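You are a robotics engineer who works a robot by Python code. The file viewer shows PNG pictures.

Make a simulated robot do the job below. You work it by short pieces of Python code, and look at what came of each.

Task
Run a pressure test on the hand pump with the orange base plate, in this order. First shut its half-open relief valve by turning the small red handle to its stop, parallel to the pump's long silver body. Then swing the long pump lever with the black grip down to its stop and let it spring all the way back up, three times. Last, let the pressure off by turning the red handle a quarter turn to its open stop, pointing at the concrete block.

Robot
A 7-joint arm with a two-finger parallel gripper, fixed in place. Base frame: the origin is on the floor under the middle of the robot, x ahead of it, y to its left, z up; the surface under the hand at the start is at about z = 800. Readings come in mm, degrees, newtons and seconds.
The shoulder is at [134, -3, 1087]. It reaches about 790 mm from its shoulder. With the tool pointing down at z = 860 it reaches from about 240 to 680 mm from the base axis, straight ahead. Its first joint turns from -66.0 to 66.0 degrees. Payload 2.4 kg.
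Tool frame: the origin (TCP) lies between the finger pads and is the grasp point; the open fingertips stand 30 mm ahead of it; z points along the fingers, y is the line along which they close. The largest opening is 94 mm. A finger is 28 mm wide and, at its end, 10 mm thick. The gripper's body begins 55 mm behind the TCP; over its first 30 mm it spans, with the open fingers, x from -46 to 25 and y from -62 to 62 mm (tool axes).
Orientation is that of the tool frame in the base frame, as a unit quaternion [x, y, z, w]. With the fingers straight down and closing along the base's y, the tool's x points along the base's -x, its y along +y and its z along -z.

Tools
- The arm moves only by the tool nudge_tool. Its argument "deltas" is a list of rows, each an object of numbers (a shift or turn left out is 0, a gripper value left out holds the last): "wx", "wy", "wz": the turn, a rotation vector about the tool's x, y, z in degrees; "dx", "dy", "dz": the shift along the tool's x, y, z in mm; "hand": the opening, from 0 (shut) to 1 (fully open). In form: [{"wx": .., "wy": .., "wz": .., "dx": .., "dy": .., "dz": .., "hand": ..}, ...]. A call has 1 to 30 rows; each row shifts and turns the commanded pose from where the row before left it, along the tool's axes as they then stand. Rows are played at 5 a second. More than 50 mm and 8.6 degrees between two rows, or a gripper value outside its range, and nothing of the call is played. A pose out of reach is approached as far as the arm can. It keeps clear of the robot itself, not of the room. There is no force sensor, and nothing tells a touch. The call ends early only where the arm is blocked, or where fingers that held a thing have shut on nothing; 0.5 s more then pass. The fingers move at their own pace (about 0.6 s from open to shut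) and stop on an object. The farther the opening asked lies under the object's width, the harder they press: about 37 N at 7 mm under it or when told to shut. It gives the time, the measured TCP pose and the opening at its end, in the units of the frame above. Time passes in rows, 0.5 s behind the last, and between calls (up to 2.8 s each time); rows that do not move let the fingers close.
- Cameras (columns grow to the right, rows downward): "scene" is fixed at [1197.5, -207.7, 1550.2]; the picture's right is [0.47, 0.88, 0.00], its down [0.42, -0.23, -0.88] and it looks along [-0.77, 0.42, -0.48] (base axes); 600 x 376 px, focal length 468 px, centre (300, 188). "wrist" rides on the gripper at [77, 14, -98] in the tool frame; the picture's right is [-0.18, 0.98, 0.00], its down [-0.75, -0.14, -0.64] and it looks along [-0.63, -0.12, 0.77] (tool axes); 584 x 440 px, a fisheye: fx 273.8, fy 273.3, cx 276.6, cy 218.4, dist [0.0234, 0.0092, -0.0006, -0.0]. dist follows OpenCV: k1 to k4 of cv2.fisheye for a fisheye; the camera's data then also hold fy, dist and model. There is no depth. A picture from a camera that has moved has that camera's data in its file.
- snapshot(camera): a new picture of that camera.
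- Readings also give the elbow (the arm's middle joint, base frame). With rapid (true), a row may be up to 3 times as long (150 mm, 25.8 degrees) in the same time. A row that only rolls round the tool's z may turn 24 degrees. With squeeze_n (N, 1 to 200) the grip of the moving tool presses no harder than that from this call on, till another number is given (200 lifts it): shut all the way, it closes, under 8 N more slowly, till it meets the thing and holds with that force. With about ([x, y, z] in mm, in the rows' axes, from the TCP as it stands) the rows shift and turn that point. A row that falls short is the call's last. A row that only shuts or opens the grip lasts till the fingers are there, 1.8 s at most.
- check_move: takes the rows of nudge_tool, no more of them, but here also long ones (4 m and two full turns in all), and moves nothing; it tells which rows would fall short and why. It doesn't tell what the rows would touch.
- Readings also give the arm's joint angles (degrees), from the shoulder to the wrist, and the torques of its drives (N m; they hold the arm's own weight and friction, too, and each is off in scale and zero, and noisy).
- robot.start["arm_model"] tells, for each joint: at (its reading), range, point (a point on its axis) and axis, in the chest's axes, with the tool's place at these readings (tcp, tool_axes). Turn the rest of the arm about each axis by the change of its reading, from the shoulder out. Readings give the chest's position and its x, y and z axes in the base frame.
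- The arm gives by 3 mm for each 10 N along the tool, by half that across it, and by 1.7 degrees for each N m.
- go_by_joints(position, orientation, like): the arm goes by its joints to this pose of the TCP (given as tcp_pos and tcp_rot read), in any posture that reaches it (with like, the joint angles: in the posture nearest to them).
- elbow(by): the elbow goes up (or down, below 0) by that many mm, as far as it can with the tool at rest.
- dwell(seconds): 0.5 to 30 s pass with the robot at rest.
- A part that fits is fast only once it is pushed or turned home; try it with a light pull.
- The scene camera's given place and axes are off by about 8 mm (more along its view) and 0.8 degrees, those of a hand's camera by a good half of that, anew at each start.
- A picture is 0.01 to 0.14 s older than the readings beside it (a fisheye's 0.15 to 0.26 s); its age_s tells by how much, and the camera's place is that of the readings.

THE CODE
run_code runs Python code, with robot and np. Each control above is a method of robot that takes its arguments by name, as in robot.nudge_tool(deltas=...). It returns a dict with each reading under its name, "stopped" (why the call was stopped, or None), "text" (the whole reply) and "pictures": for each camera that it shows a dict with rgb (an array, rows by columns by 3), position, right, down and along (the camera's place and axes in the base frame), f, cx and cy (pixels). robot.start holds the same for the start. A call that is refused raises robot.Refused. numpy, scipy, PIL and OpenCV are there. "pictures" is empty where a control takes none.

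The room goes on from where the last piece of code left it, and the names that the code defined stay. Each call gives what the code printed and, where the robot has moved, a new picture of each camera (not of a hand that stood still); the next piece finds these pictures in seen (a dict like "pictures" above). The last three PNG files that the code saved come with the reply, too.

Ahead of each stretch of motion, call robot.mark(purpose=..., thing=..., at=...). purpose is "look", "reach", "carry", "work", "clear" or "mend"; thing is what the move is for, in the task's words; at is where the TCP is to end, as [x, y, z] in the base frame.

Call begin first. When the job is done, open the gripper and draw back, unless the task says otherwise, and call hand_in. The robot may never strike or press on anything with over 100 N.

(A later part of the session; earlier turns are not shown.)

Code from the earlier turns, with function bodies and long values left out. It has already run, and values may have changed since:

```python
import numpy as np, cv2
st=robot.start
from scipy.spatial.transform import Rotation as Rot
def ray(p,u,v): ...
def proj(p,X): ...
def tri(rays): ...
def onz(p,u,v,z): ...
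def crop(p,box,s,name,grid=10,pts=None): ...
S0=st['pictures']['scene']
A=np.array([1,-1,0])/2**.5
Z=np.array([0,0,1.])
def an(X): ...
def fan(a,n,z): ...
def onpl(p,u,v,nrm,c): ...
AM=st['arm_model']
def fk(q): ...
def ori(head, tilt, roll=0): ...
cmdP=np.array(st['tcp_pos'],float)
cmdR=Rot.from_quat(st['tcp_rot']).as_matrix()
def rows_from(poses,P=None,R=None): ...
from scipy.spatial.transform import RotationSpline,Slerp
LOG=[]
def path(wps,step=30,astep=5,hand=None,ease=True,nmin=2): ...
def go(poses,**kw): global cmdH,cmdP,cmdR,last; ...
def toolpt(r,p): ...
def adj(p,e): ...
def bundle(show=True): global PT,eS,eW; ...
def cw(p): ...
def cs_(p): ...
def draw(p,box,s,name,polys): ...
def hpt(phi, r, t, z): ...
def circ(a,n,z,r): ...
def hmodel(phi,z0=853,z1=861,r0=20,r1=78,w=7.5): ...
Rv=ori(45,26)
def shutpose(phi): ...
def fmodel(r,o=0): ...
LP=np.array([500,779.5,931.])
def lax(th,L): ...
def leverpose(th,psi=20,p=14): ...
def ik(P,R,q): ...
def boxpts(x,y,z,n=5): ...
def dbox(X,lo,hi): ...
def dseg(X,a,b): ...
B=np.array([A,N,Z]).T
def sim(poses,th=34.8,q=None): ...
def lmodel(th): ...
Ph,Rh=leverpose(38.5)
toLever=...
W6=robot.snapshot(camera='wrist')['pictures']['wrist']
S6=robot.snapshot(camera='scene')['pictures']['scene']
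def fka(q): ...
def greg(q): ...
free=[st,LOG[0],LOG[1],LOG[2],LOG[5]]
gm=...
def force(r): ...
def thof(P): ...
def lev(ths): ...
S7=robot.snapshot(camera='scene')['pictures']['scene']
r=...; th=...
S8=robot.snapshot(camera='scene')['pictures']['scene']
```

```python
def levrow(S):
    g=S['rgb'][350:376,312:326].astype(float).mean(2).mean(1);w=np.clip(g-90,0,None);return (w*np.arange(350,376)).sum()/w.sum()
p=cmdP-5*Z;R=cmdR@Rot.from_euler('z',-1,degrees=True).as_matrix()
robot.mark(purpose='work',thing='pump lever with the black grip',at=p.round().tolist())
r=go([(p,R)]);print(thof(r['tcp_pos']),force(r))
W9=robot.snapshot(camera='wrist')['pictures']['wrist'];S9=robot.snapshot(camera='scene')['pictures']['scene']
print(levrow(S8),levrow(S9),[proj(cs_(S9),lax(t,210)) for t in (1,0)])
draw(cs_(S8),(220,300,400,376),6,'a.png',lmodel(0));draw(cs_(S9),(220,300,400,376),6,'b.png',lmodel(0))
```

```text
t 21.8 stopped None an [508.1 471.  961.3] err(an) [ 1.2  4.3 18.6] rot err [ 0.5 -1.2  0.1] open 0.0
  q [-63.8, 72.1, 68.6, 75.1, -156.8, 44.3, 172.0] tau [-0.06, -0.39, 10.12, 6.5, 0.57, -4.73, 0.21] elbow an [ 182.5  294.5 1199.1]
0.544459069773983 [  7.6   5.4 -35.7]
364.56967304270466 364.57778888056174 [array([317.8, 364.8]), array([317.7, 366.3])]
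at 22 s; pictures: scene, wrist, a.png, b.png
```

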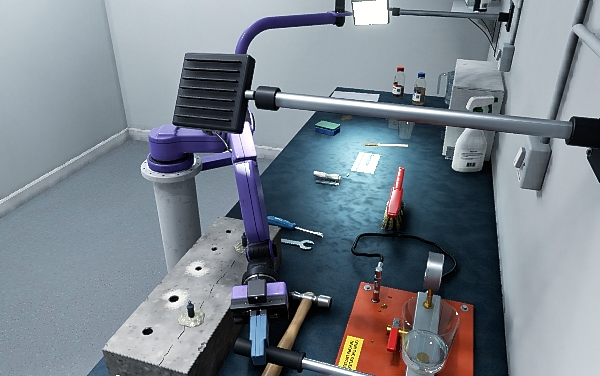

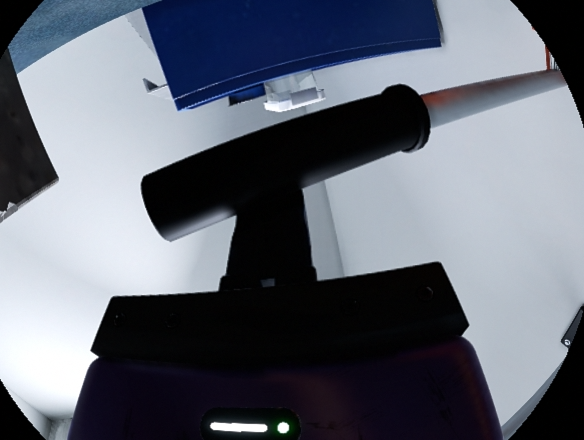

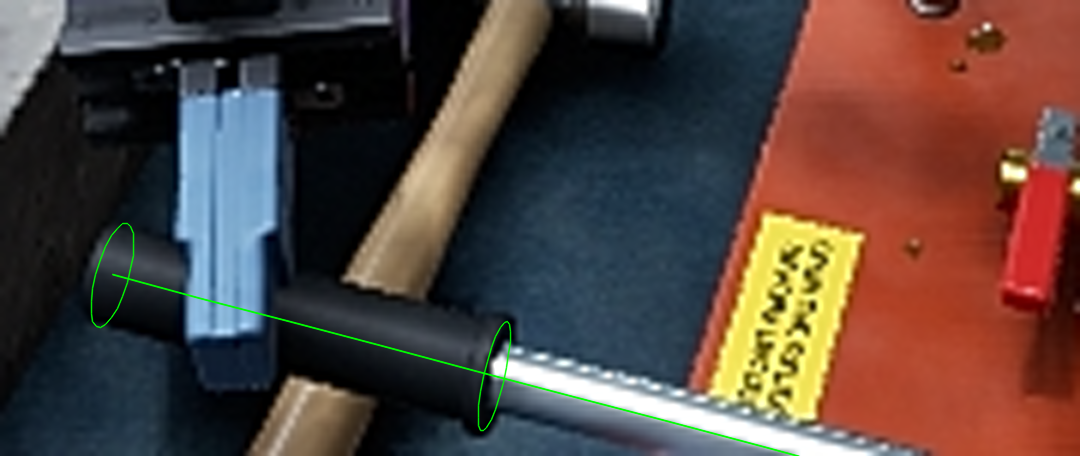

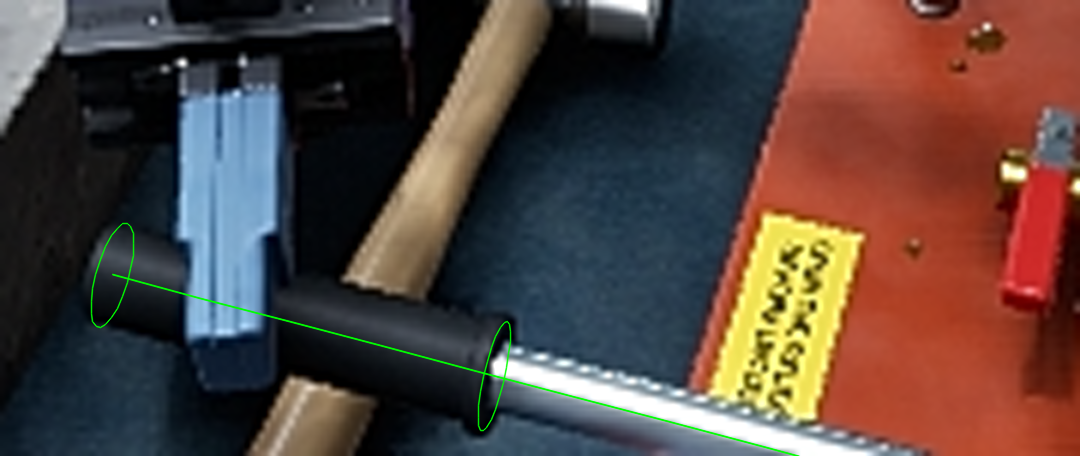

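```python
_lp=leverpose
def lp2(th):
    P,R=_lp(th);return P,R@Rot.from_euler('z',-5*np.clip(1-th/18,0,1),degrees=True).as_matrix()
def lev(ths):
    r=go([lp2(t) for t in ths])
    if r: print('  cmd',ths[-1],'meas th %.2f'%thof(r['tcp_pos']),'force',force(r))
    return r
UP=[0,4,9,14,19,24,28.5,32.5,35.5,37.5]
robot.mark(purpose='work',thing='pump lever with the black grip',at=lp2(37.5)[0].round().tolist())
r=lev(UP)
S=robot.snapshot(camera='scene')['pictures']['scene']
draw(cs_(S),(240,230,440,376),5,'b.png',lmodel(34.8))
```

```text
t 24.3 stopped None an [ 507.6  549.4 1142.5] err(an) [ 0.7  0.5 -0.4] rot err [0.  0.  0.2] open 0.0
  q [-34.5, 27.3, 48.3, 63.2, -79.6, 40.6, 63.8] tau [-0.5, -0.15, -11.72, -5.47, -0.61, 0.15, 0.16] elbow an [ 167.8  316.6 1297.3]
  cmd 37.5 meas th 37.52 force [0.6 0.4 0.3]
at 24 s; pictures: scene, wrist, b.png
```

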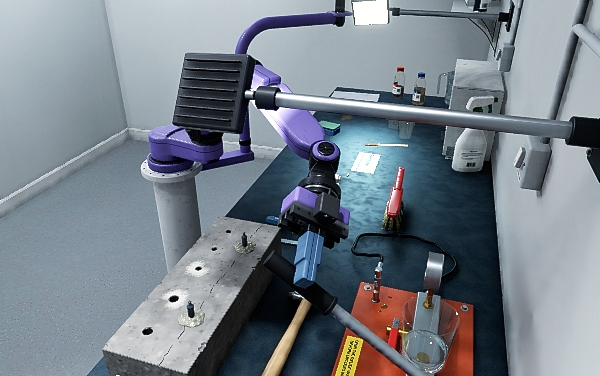

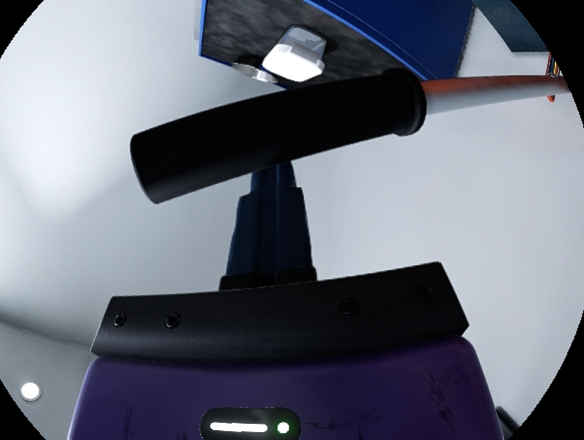

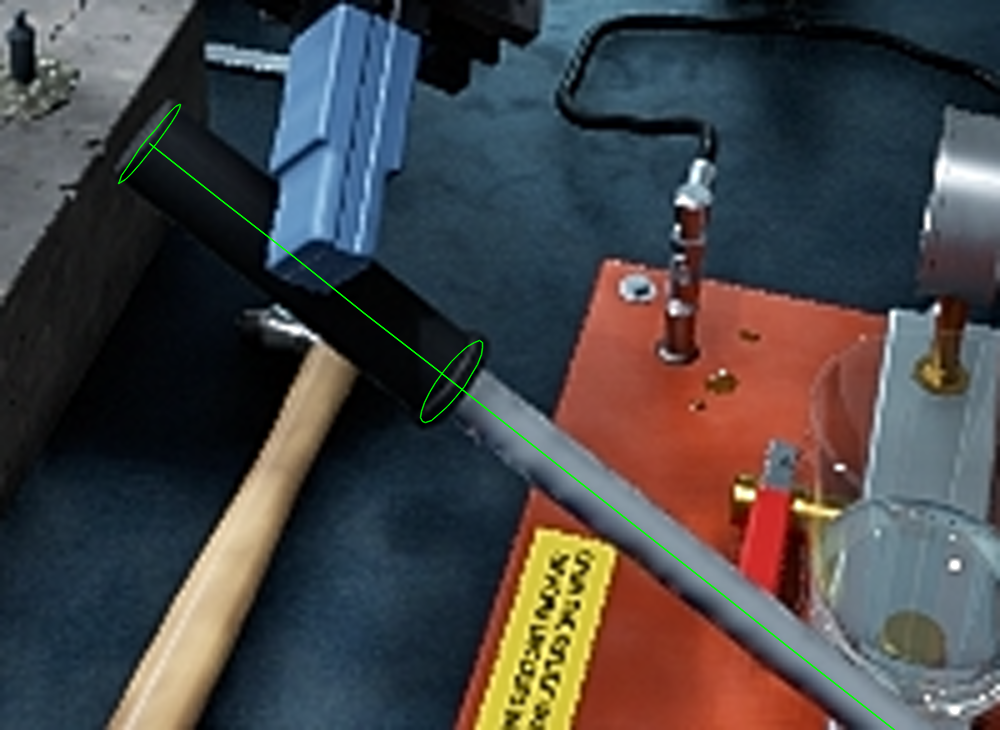

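```python
DOWN=[35.5,33,29,24.5,20,15.5,11,7,3.5,1,-.8,-2]
robot.mark(purpose='work',thing='pump lever with the black grip',at=lp2(-2)[0].round().tolist())
r=lev(DOWN)
S=robot.snapshot(camera='scene')['pictures']['scene'];print(levrow(S))
draw(cs_(S),(220,300,400,376),6,'b.png',lmodel(0))
```

```text
t 26.9 stopped None an [507.6 470.4 962.4] err(an) [ 0.7  3.7 14.7] rot err [-0.3 -1.4  0.5] open 0.0
  q [-52.8, 60.1, 65.3, 83.8, -158.6, 49.4, 171.3] tau [1.58, 1.61, 4.06, 4.28, 0.64, -3.27, -0.03] elbow an [ 200.8  300.7 1218.4]
  cmd -2 meas th 0.74 force [  4.1  -0.6 -25.4]
364.4810772501772
at 27 s; pictures: scene, wrist, b.png
```

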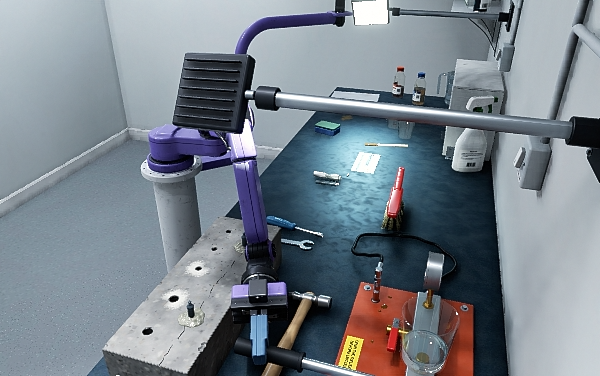

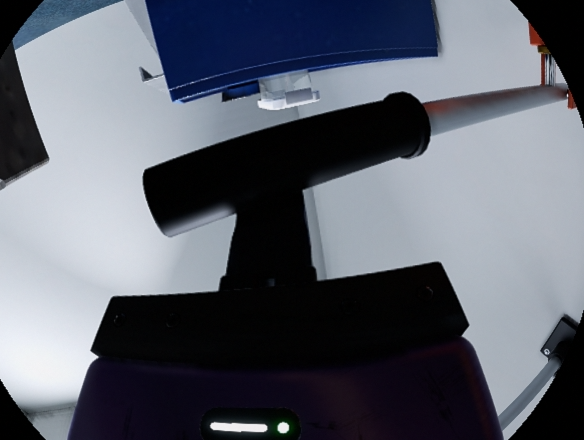

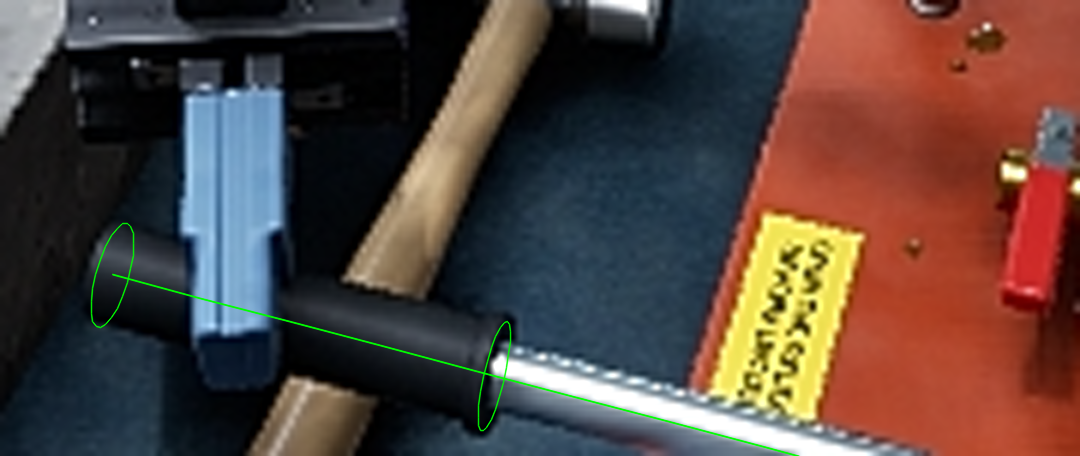

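```python
robot.mark(purpose='work',thing='pump lever with the black grip',at=lp2(37.5)[0].round().tolist())
r=lev([0.5]+UP[1:])
S=robot.snapshot(camera='scene')['pictures']['scene']
draw(cs_(S),(240,230,440,376),5,'a.png',lmodel(34.8))
def toprow(S):
    g=S['rgb'][295:345,337:343].astype(float)[:,:,0].mean(1);w=np.clip(g-70,0,None);return (w*np.arange(295,345)).sum()/w.sum()
print(toprow(S),toprow(S6))
if abs(toprow(S)-toprow(S6))<.6:
    robot.mark(purpose='work',thing='pump lever with the black grip',at=lp2(-2.3)[0].round().tolist())
    r=lev(DOWN[:-2]+[-1,-2.3])
    S=robot.snapshot(camera='scene')['pictures']['scene'];print(levrow(S))
    draw(cs_(S),(220,300,400,376),6,'b.png',lmodel(0))
```

```text
t 29.4 stopped None an [ 508.1  549.1 1142.1] err(an) [ 1.2  0.3 -0.8] rot err [-0.1  0.2  0.1] open 0.0
  q [-33.9, 26.5, 47.9, 64.0, -79.7, 40.6, 64.0] tau [-0.47, -0.2, -11.76, -5.34, -0.62, 0.18, 0.09] elbow an [ 167.7  315.8 1297.2]
  cmd 37.5 meas th 37.43 force [0.2 0.  0.4]
311.8116298116298 311.8066115702479
t 32.1 stopped None an [506.9 470.  967.2] err(an) [ 0.   3.4 21.1] rot err [-0.4 -2.   0.4] open 0.0
  q [-50.4, 57.3, 64.5, 85.7, -158.7, 51.4, 172.0] tau [1.74, 1.69, 11.0, 7.78, 0.93, -5.12, -0.02] elbow an [ 204.4  303.3 1219.4]
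  cmd -2.3 meas th 1.61 force [  5.1  -0.1 -36.7]
363.3508081881083
at 32 s; pictures: scene, wrist, a.png, b.png
```

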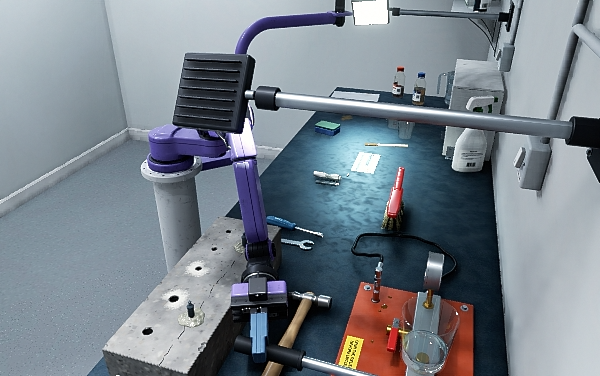

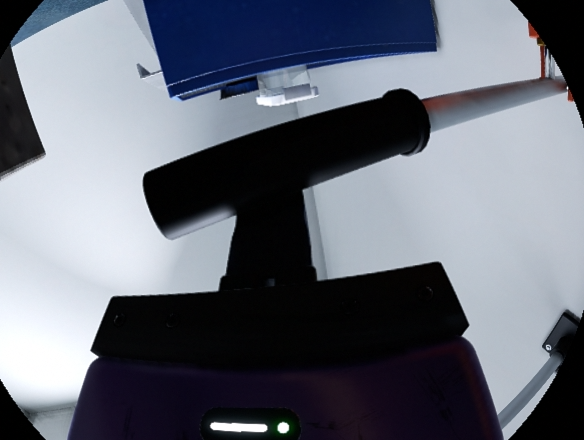

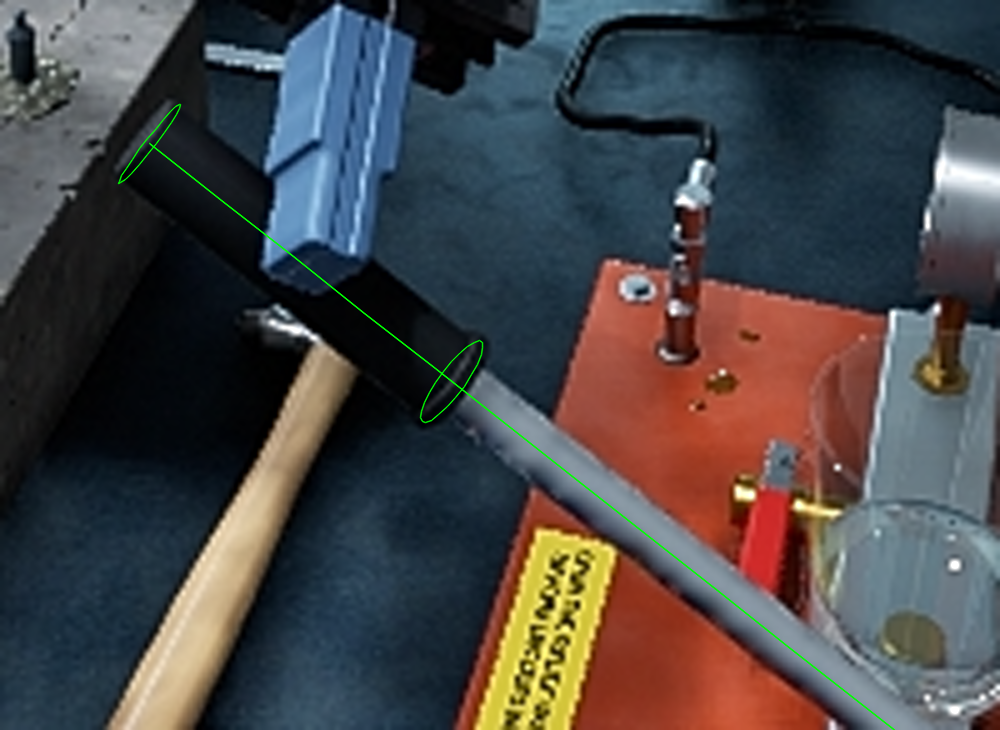

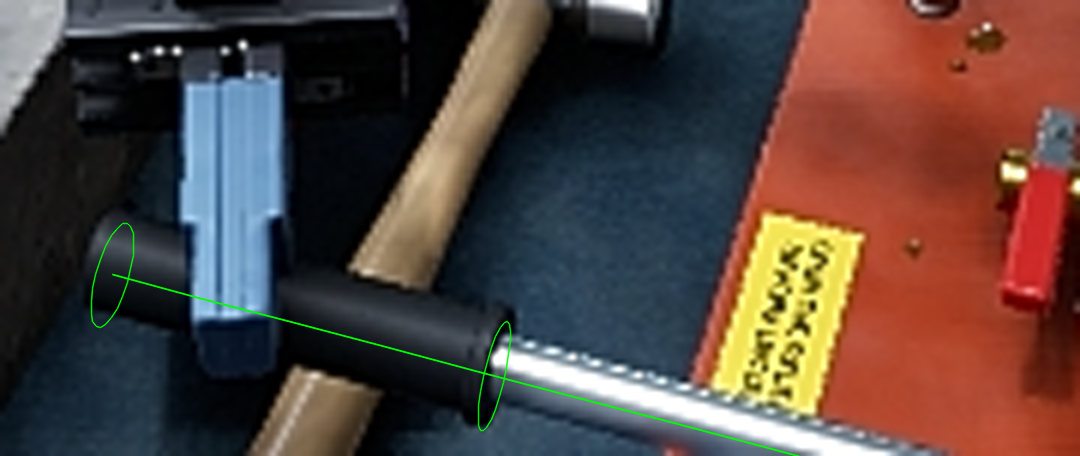

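```python
p=cmdP-9*Z;R=cmdR@Rot.from_euler('z',-2,degrees=True).as_matrix()
robot.mark(purpose='work',thing='pump lever with the black grip',at=p.round().tolist())
r=go([(p+4.5*Z,R),(p,R)]);print(thof(r['tcp_pos']),force(r))
S=robot.snapshot(camera='scene')['pictures']['scene'];print(levrow(S))
draw(cs_(S),(220,300,400,376),6,'b.png',lmodel(0))
```

```text
t 33.0 stopped stopped in row 2: the arm was blocked; the commanded pose is now the measured one an [507.6 471.7 968.5] err(an) [ 0.7  5.1 31.4] rot err [-0.4 -2.7  1.2] open 0.4
  q [-52.0, 59.1, 65.0, 84.3, -158.9, 51.1, 170.6] tau [0.57, 0.25, -2.94, 0.18, 0.21, -1.27, -0.04] elbow an [ 201.5  302.8 1218.2]
1.8814425305333211 [  4.3   1.8 -14.5]
362.69775982372386
at 33 s; pictures: scene, wrist, b.png
```

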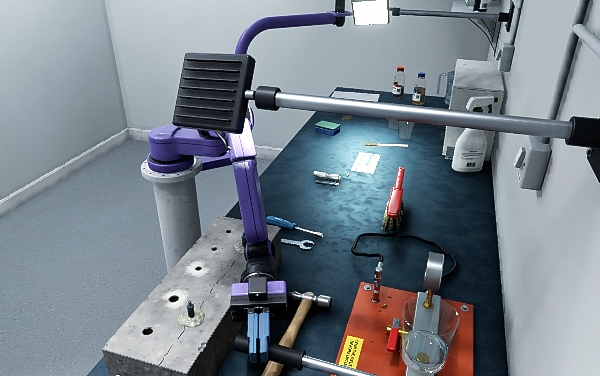

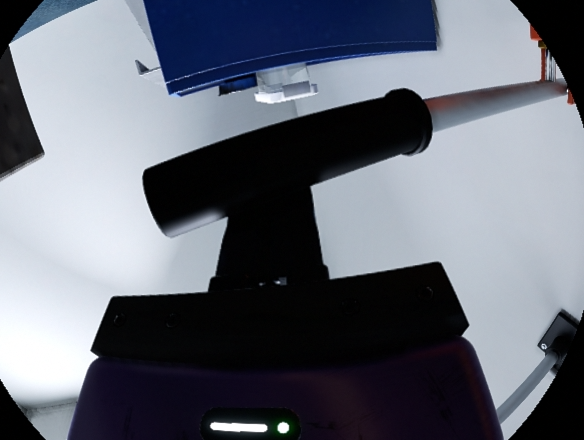

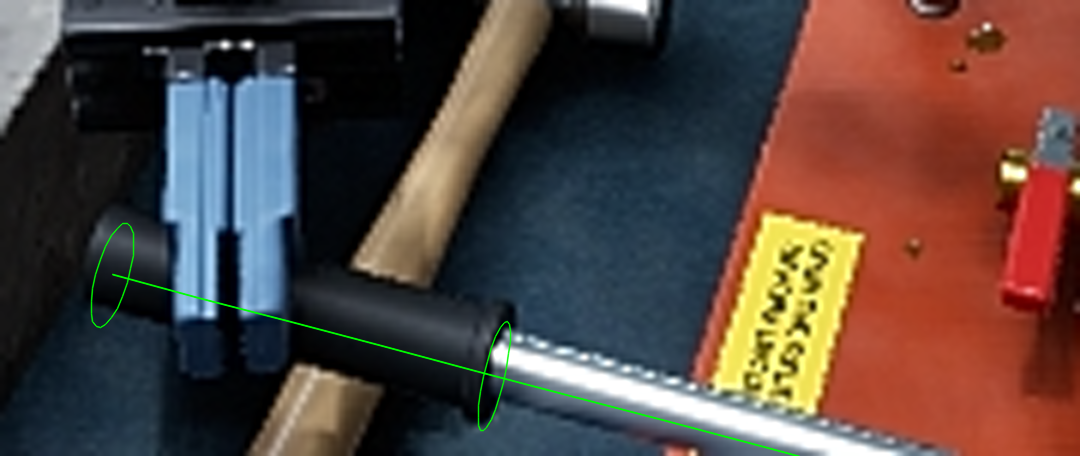

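```python
print(r['text'])
s=robot.snapshot(camera='scene');print(s['text']);print(levrow(s['pictures']['scene']))
print(robot.check_move(deltas=[{'dx':0}]))
```

```text
clock: 33.0
tcp_pos: [692.5, -25.4, 968.5]
tcp_rot: [0.165, 0.746, -0.124, 0.633]
opening: 0.4
joint angles: [-52.0, 59.1, 65.0, 84.3, -158.9, 51.1, 170.6]
joint torques: [0.57, 0.25, -2.94, 0.18, 0.21, -1.27, -0.04]
elbow: [356.6, 71.6, 1218.2]
joints allow a turn about the tool's z of: [0.0, -340.0]
chest position: [0.0, 0.1, 1119.5]
chest axes: [[1.0, 0.0, 0.0003], [0.0, 1.0, 0.0], [-0.0003, 0.0, 1.0]]
stopped in row 2: the arm was blocked; the commanded pose is now the measured one
taken
362.6982792777495
{'stopped': None, 'text': 'every row is in reach', 'every row is in reach': '', 'pictures': {}}
at 33 s; pictures: scene, wrist
```

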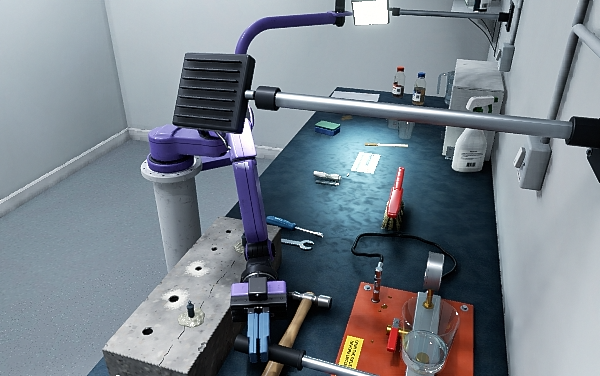

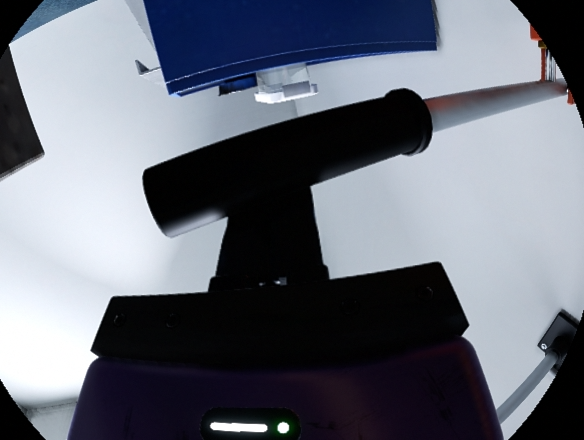

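```python
cmdP=np.array(r['tcp_pos'])-fan(0,2.3,7.5);cmdR=Rot.from_quat(r['tcp_rot']).as_matrix()@Rot.from_rotvec(np.radians([.3,.6,0])).as_matrix()
robot.mark(purpose='work',thing='pump lever with the black grip',at=fan(507,470,962).round().tolist())
r=go([(cmdP-d*Z,cmdR,0.) for d in (5,10,14,17)]);print(thof(r['tcp_pos']),force(r))
S=robot.snapshot(camera='scene')['pictures']['scene'];print(levrow(S))
```

```text
t 34.1 stopped None an [509.6 471.  962.4] err(an) [ 2.   1.6 18.4] rot err [-0.5 -1.9  0.3] open 0.4
  q [-51.8, 58.9, 66.5, 83.7, -159.5, 53.1, 171.6] tau [-0.55, -0.72, 8.2, 5.68, 0.15, -4.75, -0.03] elbow an [ 203.6  304.3 1209. ]
0.7467347259372322 [  5.8   5.  -33.1]
364.3782100070472
at 34 s; pictures: scene, wrist
```

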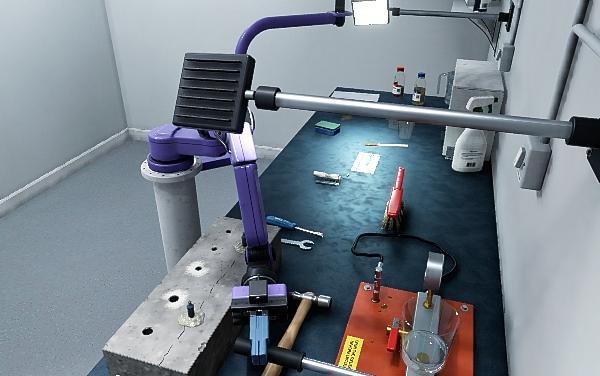

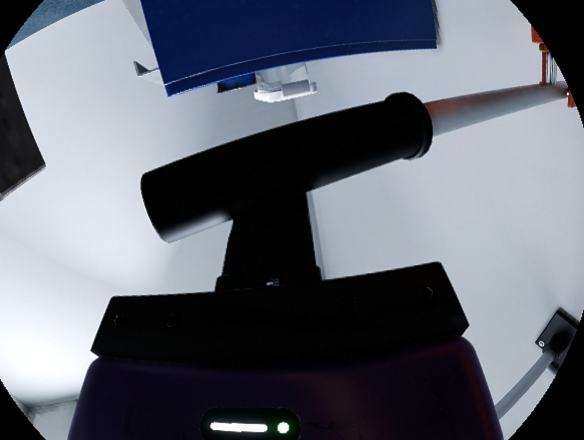

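```python
print(levrow(seen['scene']))
if levrow(seen['scene'])<364.47:
    r=go([(cmdP-2*Z,cmdR)]);print(thof(r['tcp_pos']),force(r))
S=robot.snapshot(camera='scene')['pictures']['scene'];print(levrow(S))
if not r['stopped'] and levrow(S)>364.35:
    robot.mark(purpose='work',thing='pump lever with the black grip',at=lp2(38.5)[0].round().tolist())
    r=lev(UP[:-2]+[36,38.5])
    S=robot.snapshot(camera='scene')['pictures']['scene'];print(toprow(S),toprow(S6))
    draw(cs_(S),(240,230,440,376),5,'a.png',lmodel(34.8))
```

```text
364.3786998928793
t 34.5 stopped None an [508.3 471.4 961.4] err(an) [ 0.6  1.9 19.4] rot err [-0.2 -1.8  0.4] open 0.4
  q [-51.7, 58.8, 66.6, 83.7, -159.5, 53.1, 171.6] tau [-0.2, -0.74, 9.42, 5.79, 0.03, -5.12, -0.02] elbow an [ 205.5  303.9 1212.2]
0.5692693976094748 [  8.5   6.8 -35.9]
364.6075985663082
t 36.8 stopped None an [ 507.7  554.5 1147.3] err(an) [0.8 2.  0.4] rot err [-0.   0.2 -0.4] open 0.0
  q [-32.4, 24.1, 48.7, 61.3, -77.0, 42.3, 59.7] tau [-1.14, 0.45, -11.72, -4.8, -0.71, -0.01, 0.1] elbow an [ 171.2  318.8 1289.9]
  cmd 38.5 meas th 38.81 force [-1.6 -1.6  0. ]
311.7914262159934 311.8066115702479
at 37 s; pictures: scene, wrist, a.png
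```

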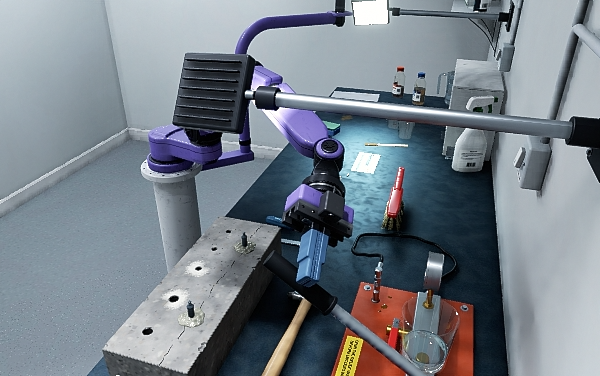

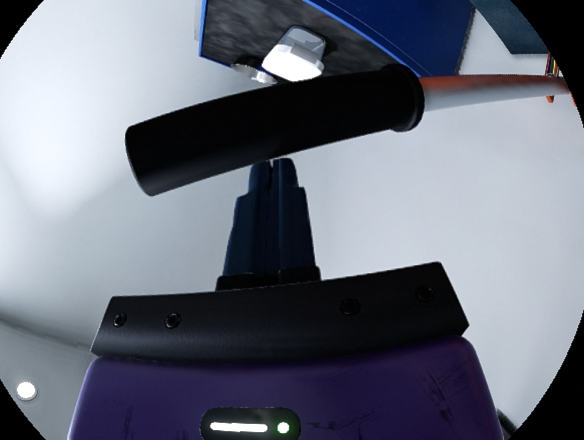

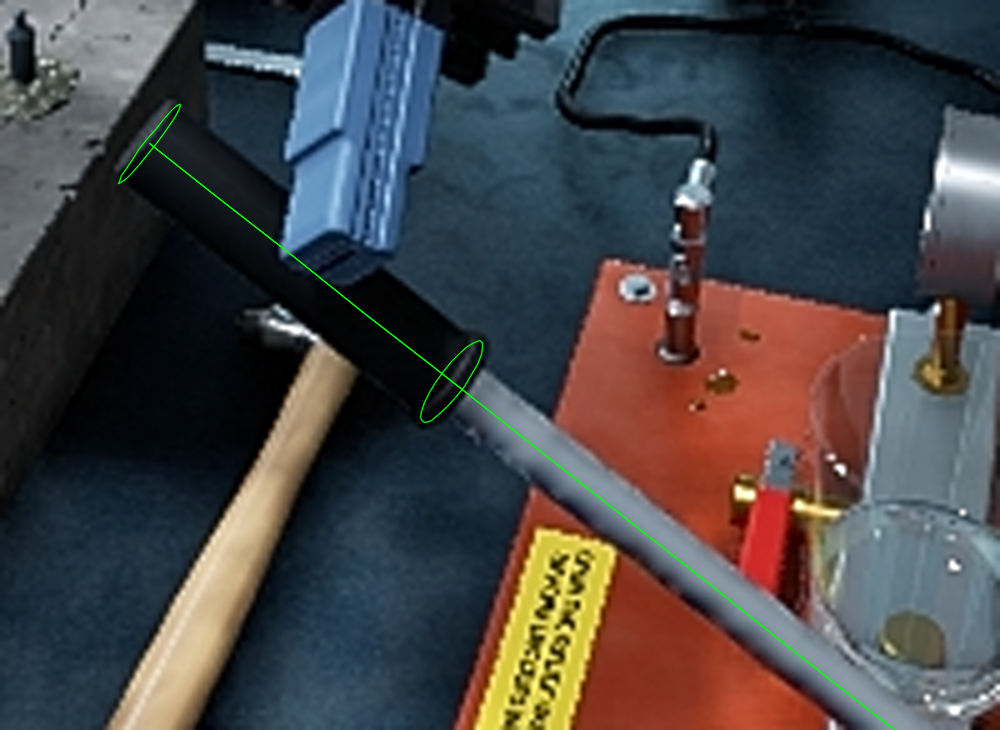

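```python
cmdP=cmdP+fan(.3,1.5,.3);cmdR=cmdR@Rot.from_euler('z',-.5,degrees=True).as_matrix()
EDG=np.array([[x,y,z] for x in(-14,14) for y in(-10.5,10.5) for z in np.linspace(-10,30,161)])
def hook(phi,rc,R,zlow,gap=0):
    E=EDG@R.T;z=zlow-E[:,2].min();E=E[(E[:,2]+z>=852)&(E[:,2]+z<=860)]
    o=hpt(phi,0,0,0);er=hpt(phi,1,0,0)-o;et=hpt(phi,0,1,0)-o
    c=R[:,2]*(858-z)/R[2,2]
    return o+er*(rc-c@er)+et*(7.3+gap-(E@et).min())+z*Z
GP=np.vstack([boxpts((-14,14),(-11,11),(5,30),7),boxpts((-14,14),(-17,17),(-55,5),7),boxpts((-25,25),(-62,62),(-120,-55),13),boxpts((-47,-25),(-20,20),(-112,-60),7),boxpts((-40,40),(-40,40),(-150,-120)),boxpts((60,105),(-8,36),(-130,-82))])
def clear(P,R):
    Ga=(GP@R.T+P)@B
    rr=np.hypot(Ga[:,0]-375,Ga[:,1]-731.5)-np.interp(Ga[:,2],[872,980],[39,48]);dz=np.maximum(0,np.maximum(872-Ga[:,2],Ga[:,2]-982));c=np.hypot(np.maximum(rr,0),dz)
    return c.min(),dbox(Ga,(160,706,800),(526,757,846)).min(),dbox(Ga,(160,715,845),(240,750,978)).min(),dbox(Ga,(268,645,810),(291,707,838)).min(),GP[c.argmin()]
out=[]
for rc in (42,48):
  for tilt in (28,32,36,40):
    best=[]
    for head in range(-5,50,5):
        for roll in range(-50,21,5):
            R=ori(head,tilt,roll);P=hook(0,rc,R,844,3);c=clear(P,R);best.append((min(c[0],c[1]*2.2,c[2]),head,roll,c,an(R[:,2]*100)))
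    best.sort(key=lambda b:-b[0])
    for b in best[:2]:print(rc,tilt,'head',b[1],'roll',b[2],np.array(b[3][:4]),b[3][4],b[4])
```

```text
42 28 head 15 roll -20 [ 8.4  4.1 12.4 20.7] [-25. -62. -55.] [ 23.5  40.7 -88.3]
42 28 head 10 roll -25 [ 7.8  3.9  9.6 21.1] [-25. -62. -55.] [ 26.9  38.5 -88.3]
42 32 head 10 roll -30 [ 9.8  4.6 17.8 22.4] [-14.  -11.   25.8] [ 30.4  43.4 -84.8]
42 32 head 15 roll -25 [ 9.7  4.8 20.1 22. ] [-14.  -11.   21.7] [ 26.5  45.9 -84.8]
42 36 head 0 roll -40 [ 9.9  4.5 15.  22.8] [-14.  -11.   25.8] [ 41.6  41.6 -80.9]
42 36 head 10 roll -35 [ 9.7  4.7 24.5 23.5] [-14.  -11.   25.8] [ 33.7  48.1 -80.9]
42 40 head 10 roll -40 [ 9.6  4.5 27.6 24.5] [-14. -11.  30.] [ 36.9  52.7 -76.6]
42 40 head 15 roll -35 [ 9.5  4.3 32.8 24.4] [-14. -11.  30.] [ 32.1  55.7 -76.6]
48 28 head 5 roll -30 [ 4.8  3.7 10.2 27. ] [-14.  -11.   17.5] [ 30.2  36.  -88.3]
48 28 head 10 roll -25 [ 4.5  3.9 13.2 26.9] [-14.  -11.   17.5] [ 26.9  38.5 -88.3]
48 32 head 0 roll -40 [ 5.6  4.4 12.7 28.3] [-14.  -11.   21.7] [ 37.5  37.5 -84.8]
48 32 head 5 roll -35 [ 5.3  4.5 15.5 28.1] [-14.  -11.   21.7] [ 34.1  40.6 -84.8]
48 36 head -5 roll -50 [ 5.9  3.8 15.6 27. ] [-14.  -11.   25.8] [ 45.   37.8 -80.9]
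48 36 head -5 roll -45 [ 5.6  4.3 11.9 26.6] [-14.  -11.   25.8] [ 45.   37.8 -80.9]
48 40 head 5 roll -50 [ 6.   3.6 25.2 27.7] [-14.  -11.   25.8] [ 41.3  49.2 -76.6]
48 40 head 10 roll -50 [ 5.9  3.5 28.5 29. ] [-25. -62. -55.] [ 36.9  52.7 -76.6]
at 37 s; pictures: none, as the robot has not moved
```

```python
Rk=ori(15,32,-25);Pk=hook(0,42,Rk,845,3.5)
Re=ori(35,26,-10)
def openpose(phi):
    s=np.clip((phi-15)/65,0,1);R=Slerp([0,1],Rot.from_matrix([Rk,Re]))(s).as_matrix()
    return hook(phi,np.interp(phi,[0,8,50],[42,42,60]),R,np.interp(phi,[0,25,60],[845,845,839])),R
Pv=Pk-105*Rk[:,2]
Rm=ori(12,36,-15)
back=path([(fan(415,555,1148),Slerp([0,1],Rot.from_matrix([Rm,cmdR]))(.8).as_matrix()),(fan(318,590,1060),Rm),(Pv,Rk)],step=32,astep=6)
q=sim(back);q=sim([(Pk-d*Rk[:,2],Rk) for d in (70,40,20,10,0)],q=q)
q=sim([openpose(p) for p in (0,8,16,25,35,50,65,80,94)],q=q)
print(robot.check_move(deltas=rows_from(back+[(Pk,Rk)]+[openpose(p) for p in (0,8,16,25,35,50,65,80,94)]))['text'])
```

```text
[ 495.4  554.1 1147.8] q [-34.  25.  47.  65. -78.  41.  61.] lamp 35 lever 16 block 193 cup 175 gauge 251 tube 279
[ 470.3  554.1 1148.9] q [-36.  26.  43.  70. -77.  40.  61.] lamp 47 lever 13 block 195 cup 176 gauge 245 tube 273
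[ 438.8  554.4 1149.4] q [-38.  26.  38.  76. -76.  39.  61.] lamp 51 lever 29 block 197 cup 181 gauge 236 tube 265
[ 411.1  555.1 1147.5] q [-39.  26.  35.  81. -73.  37.  60.] lamp 48 lever 52 block 197 cup 187 gauge 226 tube 256
[ 388.2  556.5 1142.7] q [-39.  25.  32.  85. -67.  33.  54.] lamp 48 lever 74 block 196 cup 177 gauge 221 tube 253
[ 369.8  558.9 1134.8] q [-38.  24.  30.  88. -60.  30.  48.] lamp 52 lever 91 block 193 cup 168 gauge 218 tube 251
[ 354.8  562.4 1123.9] q [-35.  21.  28.  90. -52.  26.  39.] lamp 58 lever 105 block 188 cup 156 gauge 214 tube 242
[ 342.6  567.5 1110. ] q [-32.  17.  28.  92. -42.  24.  29.] lamp 69 lever 116 block 182 cup 142 gauge 200 tube 231
[ 332.4  574.4 1093.1] q [-27.  11.  29.  92. -30.  22.  18.] lamp 74 lever 127 block 173 cup 126 gauge 178 tube 218
[ 323.3  583.4 1073.4] q [-21.   3.  31.  92. -18.  21.   7.] lamp 72 lever 127 block 163 cup 108 gauge 155 tube 197
[ 314.6  594.8 1050.8] q [-17.  -2.  35.  90. -10.  20.  -1.] lamp 75 lever 129 block 153 cup 89 gauge 130 tube 173
[ 305.7  608.4 1025.7] q [-17.  -2.  39.  88. -11.  19.  -3.] lamp 89 lever 135 block 147 cup 69 gauge 105 tube 149
[296.8 623.5 999. ] q [-18.  -3.  44.  84. -12.  19.  -4.] lamp 103 lever 143 block 146 cup 54 gauge 84 tube 125
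[290.1 635.5 978.3] q [-18.  -4.  48.  81. -13.  19.  -6.] lamp 113 lever 149 block 147 cup 50 gauge 70 tube 102
[287.  641.1 968.6] q [-19.  -4.  50.  80. -13.  19.  -6.] lamp 117 lever 152 block 149 cup 49 gauge 64 tube 92
[296.2 657.2 938.9] q [-19.  -4.  57.  73. -12.  19.  -7.] lamp 120 lever 143 block 149 cup 34 gauge 52 tube 69
[304.2 671.  913.4] q [-18.  -4.  63.  66. -12.  20.  -8.] lamp 126 lever 137 block 155 cup 22 gauge 38 tube 59
[309.5 680.1 896.5] q [-18.  -4.  67.  60. -11.  21.  -9.] lamp 132 lever 133 block 162 cup 14 gauge 29 tube 58
[312.1 684.7 888. ] q [-18.  -4.  70.  57. -10.  22.  -9.] lamp 137 lever 131 block 166 cup 10 gauge 24 tube 58
[314.8 689.3 879.5] q [-18.  -4.  72.  53. -10.  23. -10.] lamp 142 lever 130 block 171 cup 9 gauge 20 tube 58
[314.8 685.8 879.5] q [-18.  -4.  72.  55. -10.  22. -10.] lamp 140 lever 131 block 167 cup 10 gauge 23 tube 57
[318.  681.  879.5] q [-18.  -4.  71.  57. -10.  21. -10.] lamp 136 lever 128 block 163 cup 10 gauge 28 tube 58
[324.  674.9 879.5] q [-17.  -4.  70.  58.  -9.  20. -12.] lamp 130 lever 124 block 157 cup 10 gauge 36 tube 63
[330.1 666.1 879.5] q [-14.  -6.  69.  59.  -4.  20. -17.] lamp 121 lever 118 block 148 cup 13 gauge 47 tube 70
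[335.  655.2 877.7] q [-11.  -9.  69.  61.   2.  20. -24.] lamp 112 lever 115 block 137 cup 20 gauge 60 tube 77
[335.8 636.  875. ] q [ -6. -12.  67.  66.   9.  19. -32.] lamp 100 lever 115 block 118 cup 38 gauge 80 tube 82
[325.3 621.7 873.1] q [ -3. -16.  65.  70.  15.  19. -38.] lamp 95 lever 123 block 104 cup 55 gauge 93 tube 75
[309.3 610.4 872.8] q [ -1. -19.  63.  74.  21.  19. -43.] lamp 93 lever 135 block 94 cup 71 gauge 98 tube 65
[292.7 604.7 872.8] q [ -1. -21.  61.  79.  22.  16. -43.] lamp 99 lever 152 block 88 cup 84 gauge 95 tube 52
every row is in reach
at 37 s; pictures: scene, wrist
```

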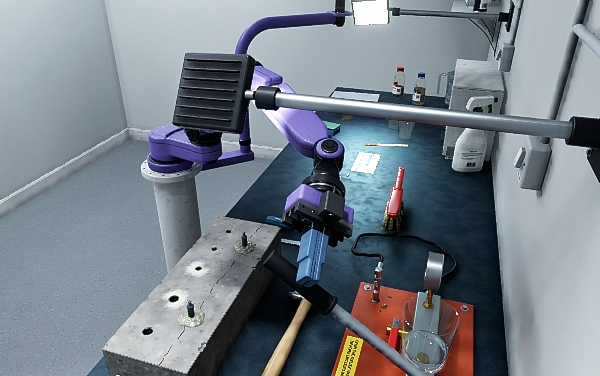

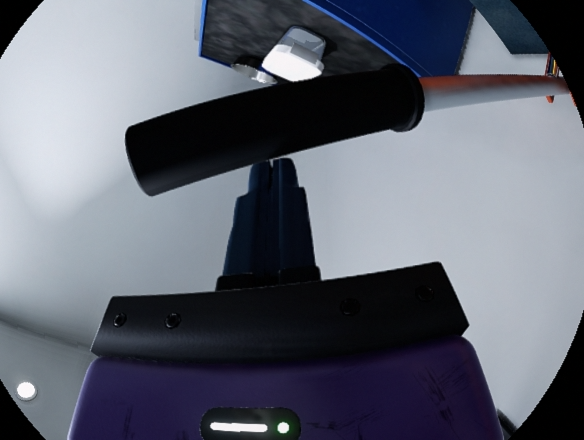

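```python
robot.mark(purpose='reach',thing='red relief valve handle',at=Pv.round().tolist())
r=go(back)
W10=robot.snapshot(camera='wrist')['pictures']['wrist'];S10=robot.snapshot(camera='scene')['pictures']['scene']
def fm(P,R): return [[P+R@np.array([x,y,z]) for x,y in((14,-10),(14,10),(-14,10),(-14,-10))] for z in (30,5)]
CUP=[circ(375,731.5,z,r_) for z,r_ in((878,38),(978,47))]
draw(cw(W10),(100,20,560,320),3,'a.png',hmodel(0,852,860)+fm(Pk,Rk)+CUP[:1]);draw(cs_(S10),(320,210,480,376),6,'b.png',hmodel(0,852,860)+fmodel(r)+CUP)
```

```text
t 40.3 stopped None an [288.7 643.5 969.5] err(an) [1.8 2.4 0.9] rot err [ 0.  -0.2 -0. ] open 0.0
  q [-18.1, -5.0, 50.4, 78.6, -12.8, 19.6, -6.2] tau [-0.55, 0.19, -10.93, -4.59, 0.01, -0.49, 0.03] elbow an [ 147.6  343.1 1286.3]
at 40 s; pictures: scene, wrist, a.png, b.png
```

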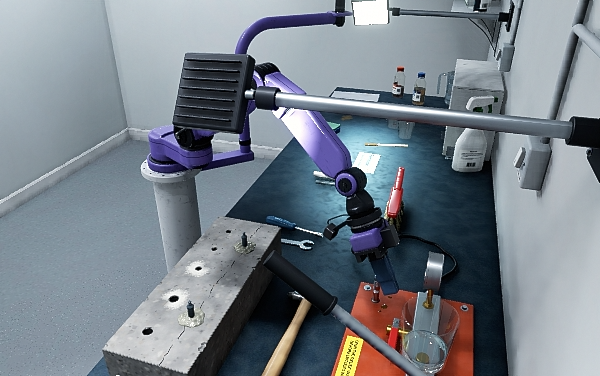

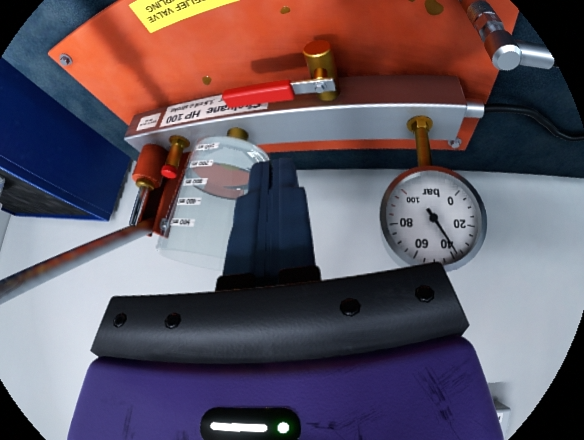

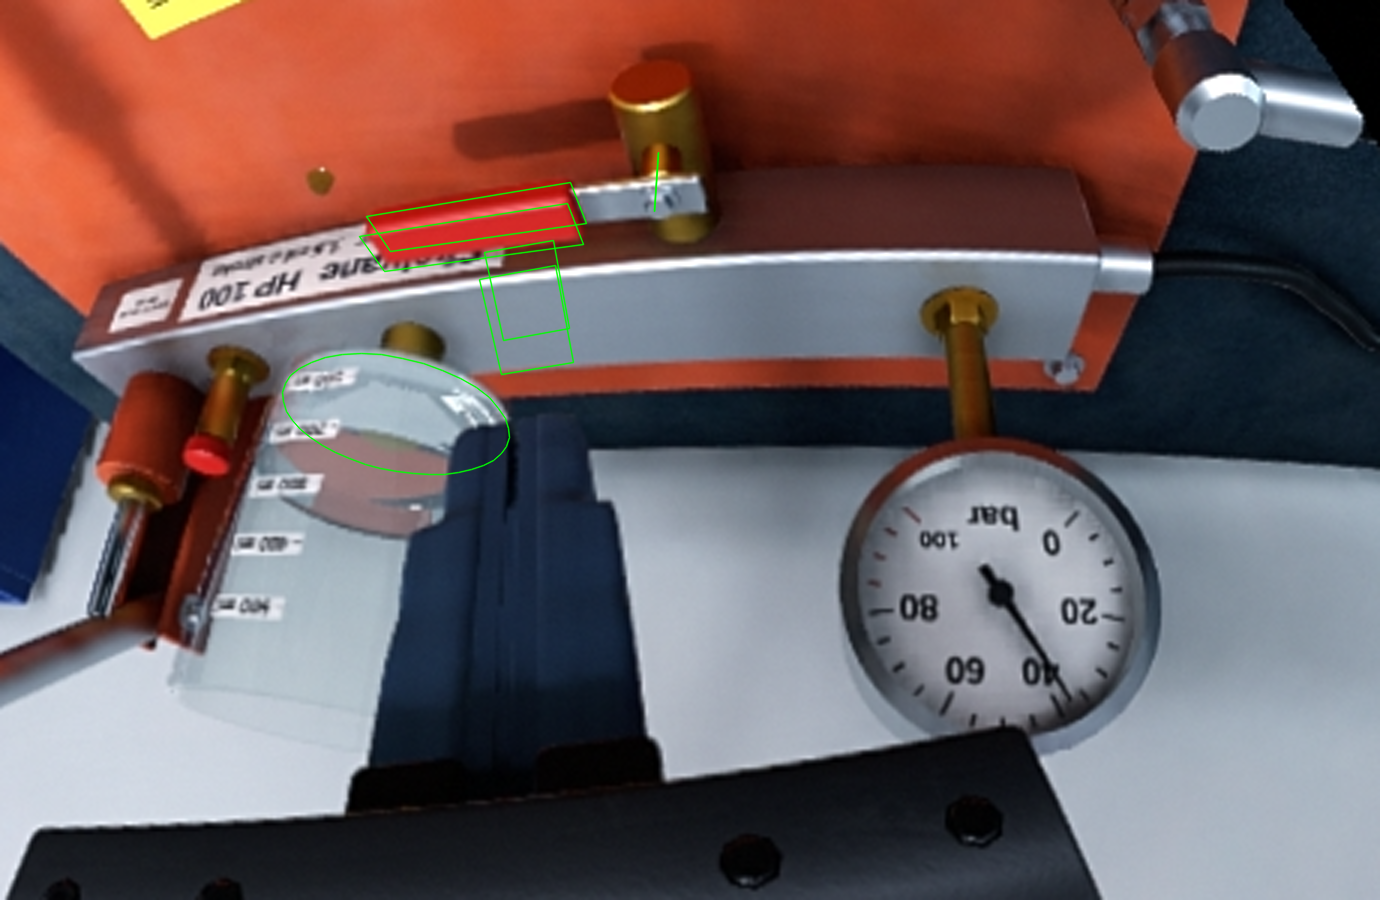

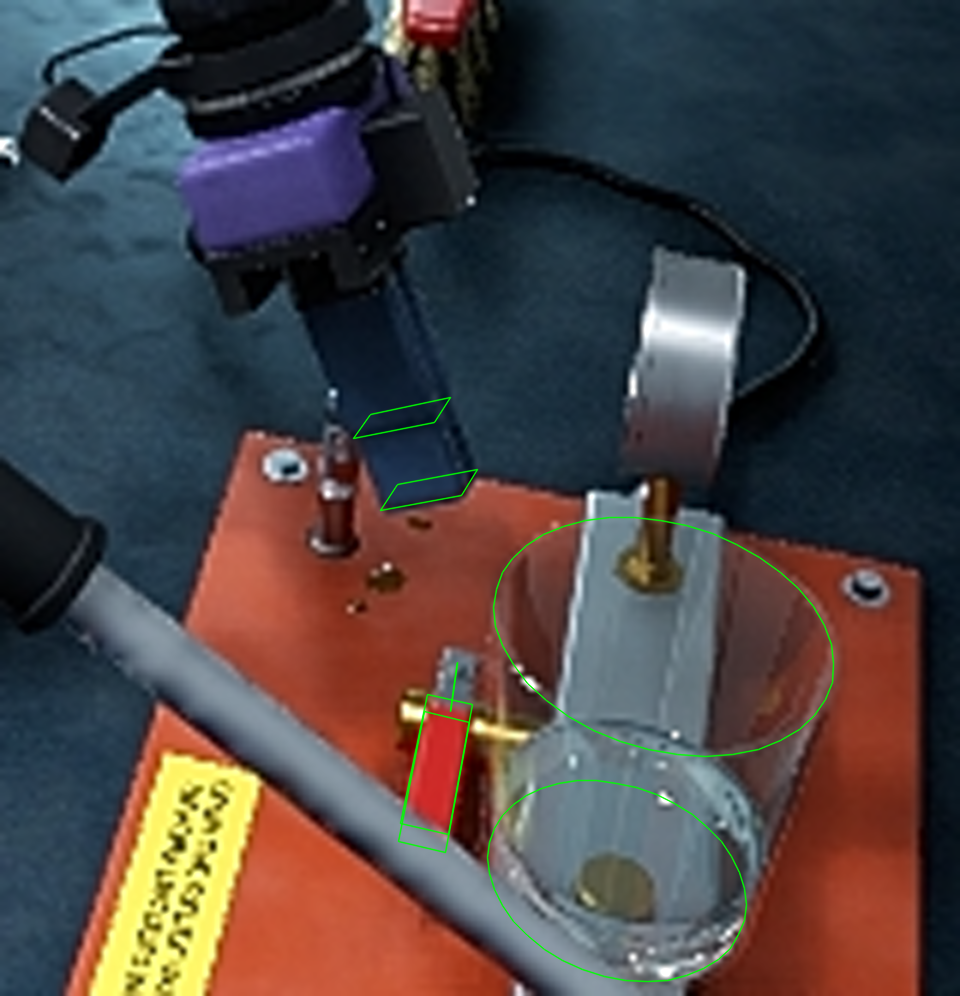

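```python
cmdP=cmdP+fan(1.6,2.0,.7)
Pk2=Pk-1.5*A
robot.mark(purpose='reach',thing='red relief valve handle',at=Pk2.round().tolist())
r=go(path([(Pk2,Rk)],step=20))
W11=robot.snapshot(camera='wrist')['pictures']['wrist'];S11=robot.snapshot(camera='scene')['pictures']['scene'];print(force(r))
draw(cw(W11),(100,20,560,320),3,'a.png',hmodel(0,852,860));draw(cs_(S11),(320,230,480,376),6,'b.png',fmodel(r))
```

```text
t 42.2 stopped None an [312.  689.4 878.4] err(an) [-1.2  0.  -1.1] rot err [-0.   0.1 -0. ] open 0.0
  q [-17.9, -4.5, 72.4, 53.5, -10.4, 22.5, -9.1] tau [-1.39, 0.37, -12.26, -4.77, -0.16, -0.57, 0.11] elbow an [ 168.9  383.  1183.8]
[-0.   0.4 -0.1]
at 42 s; pictures: scene, wrist, a.png, b.png
```

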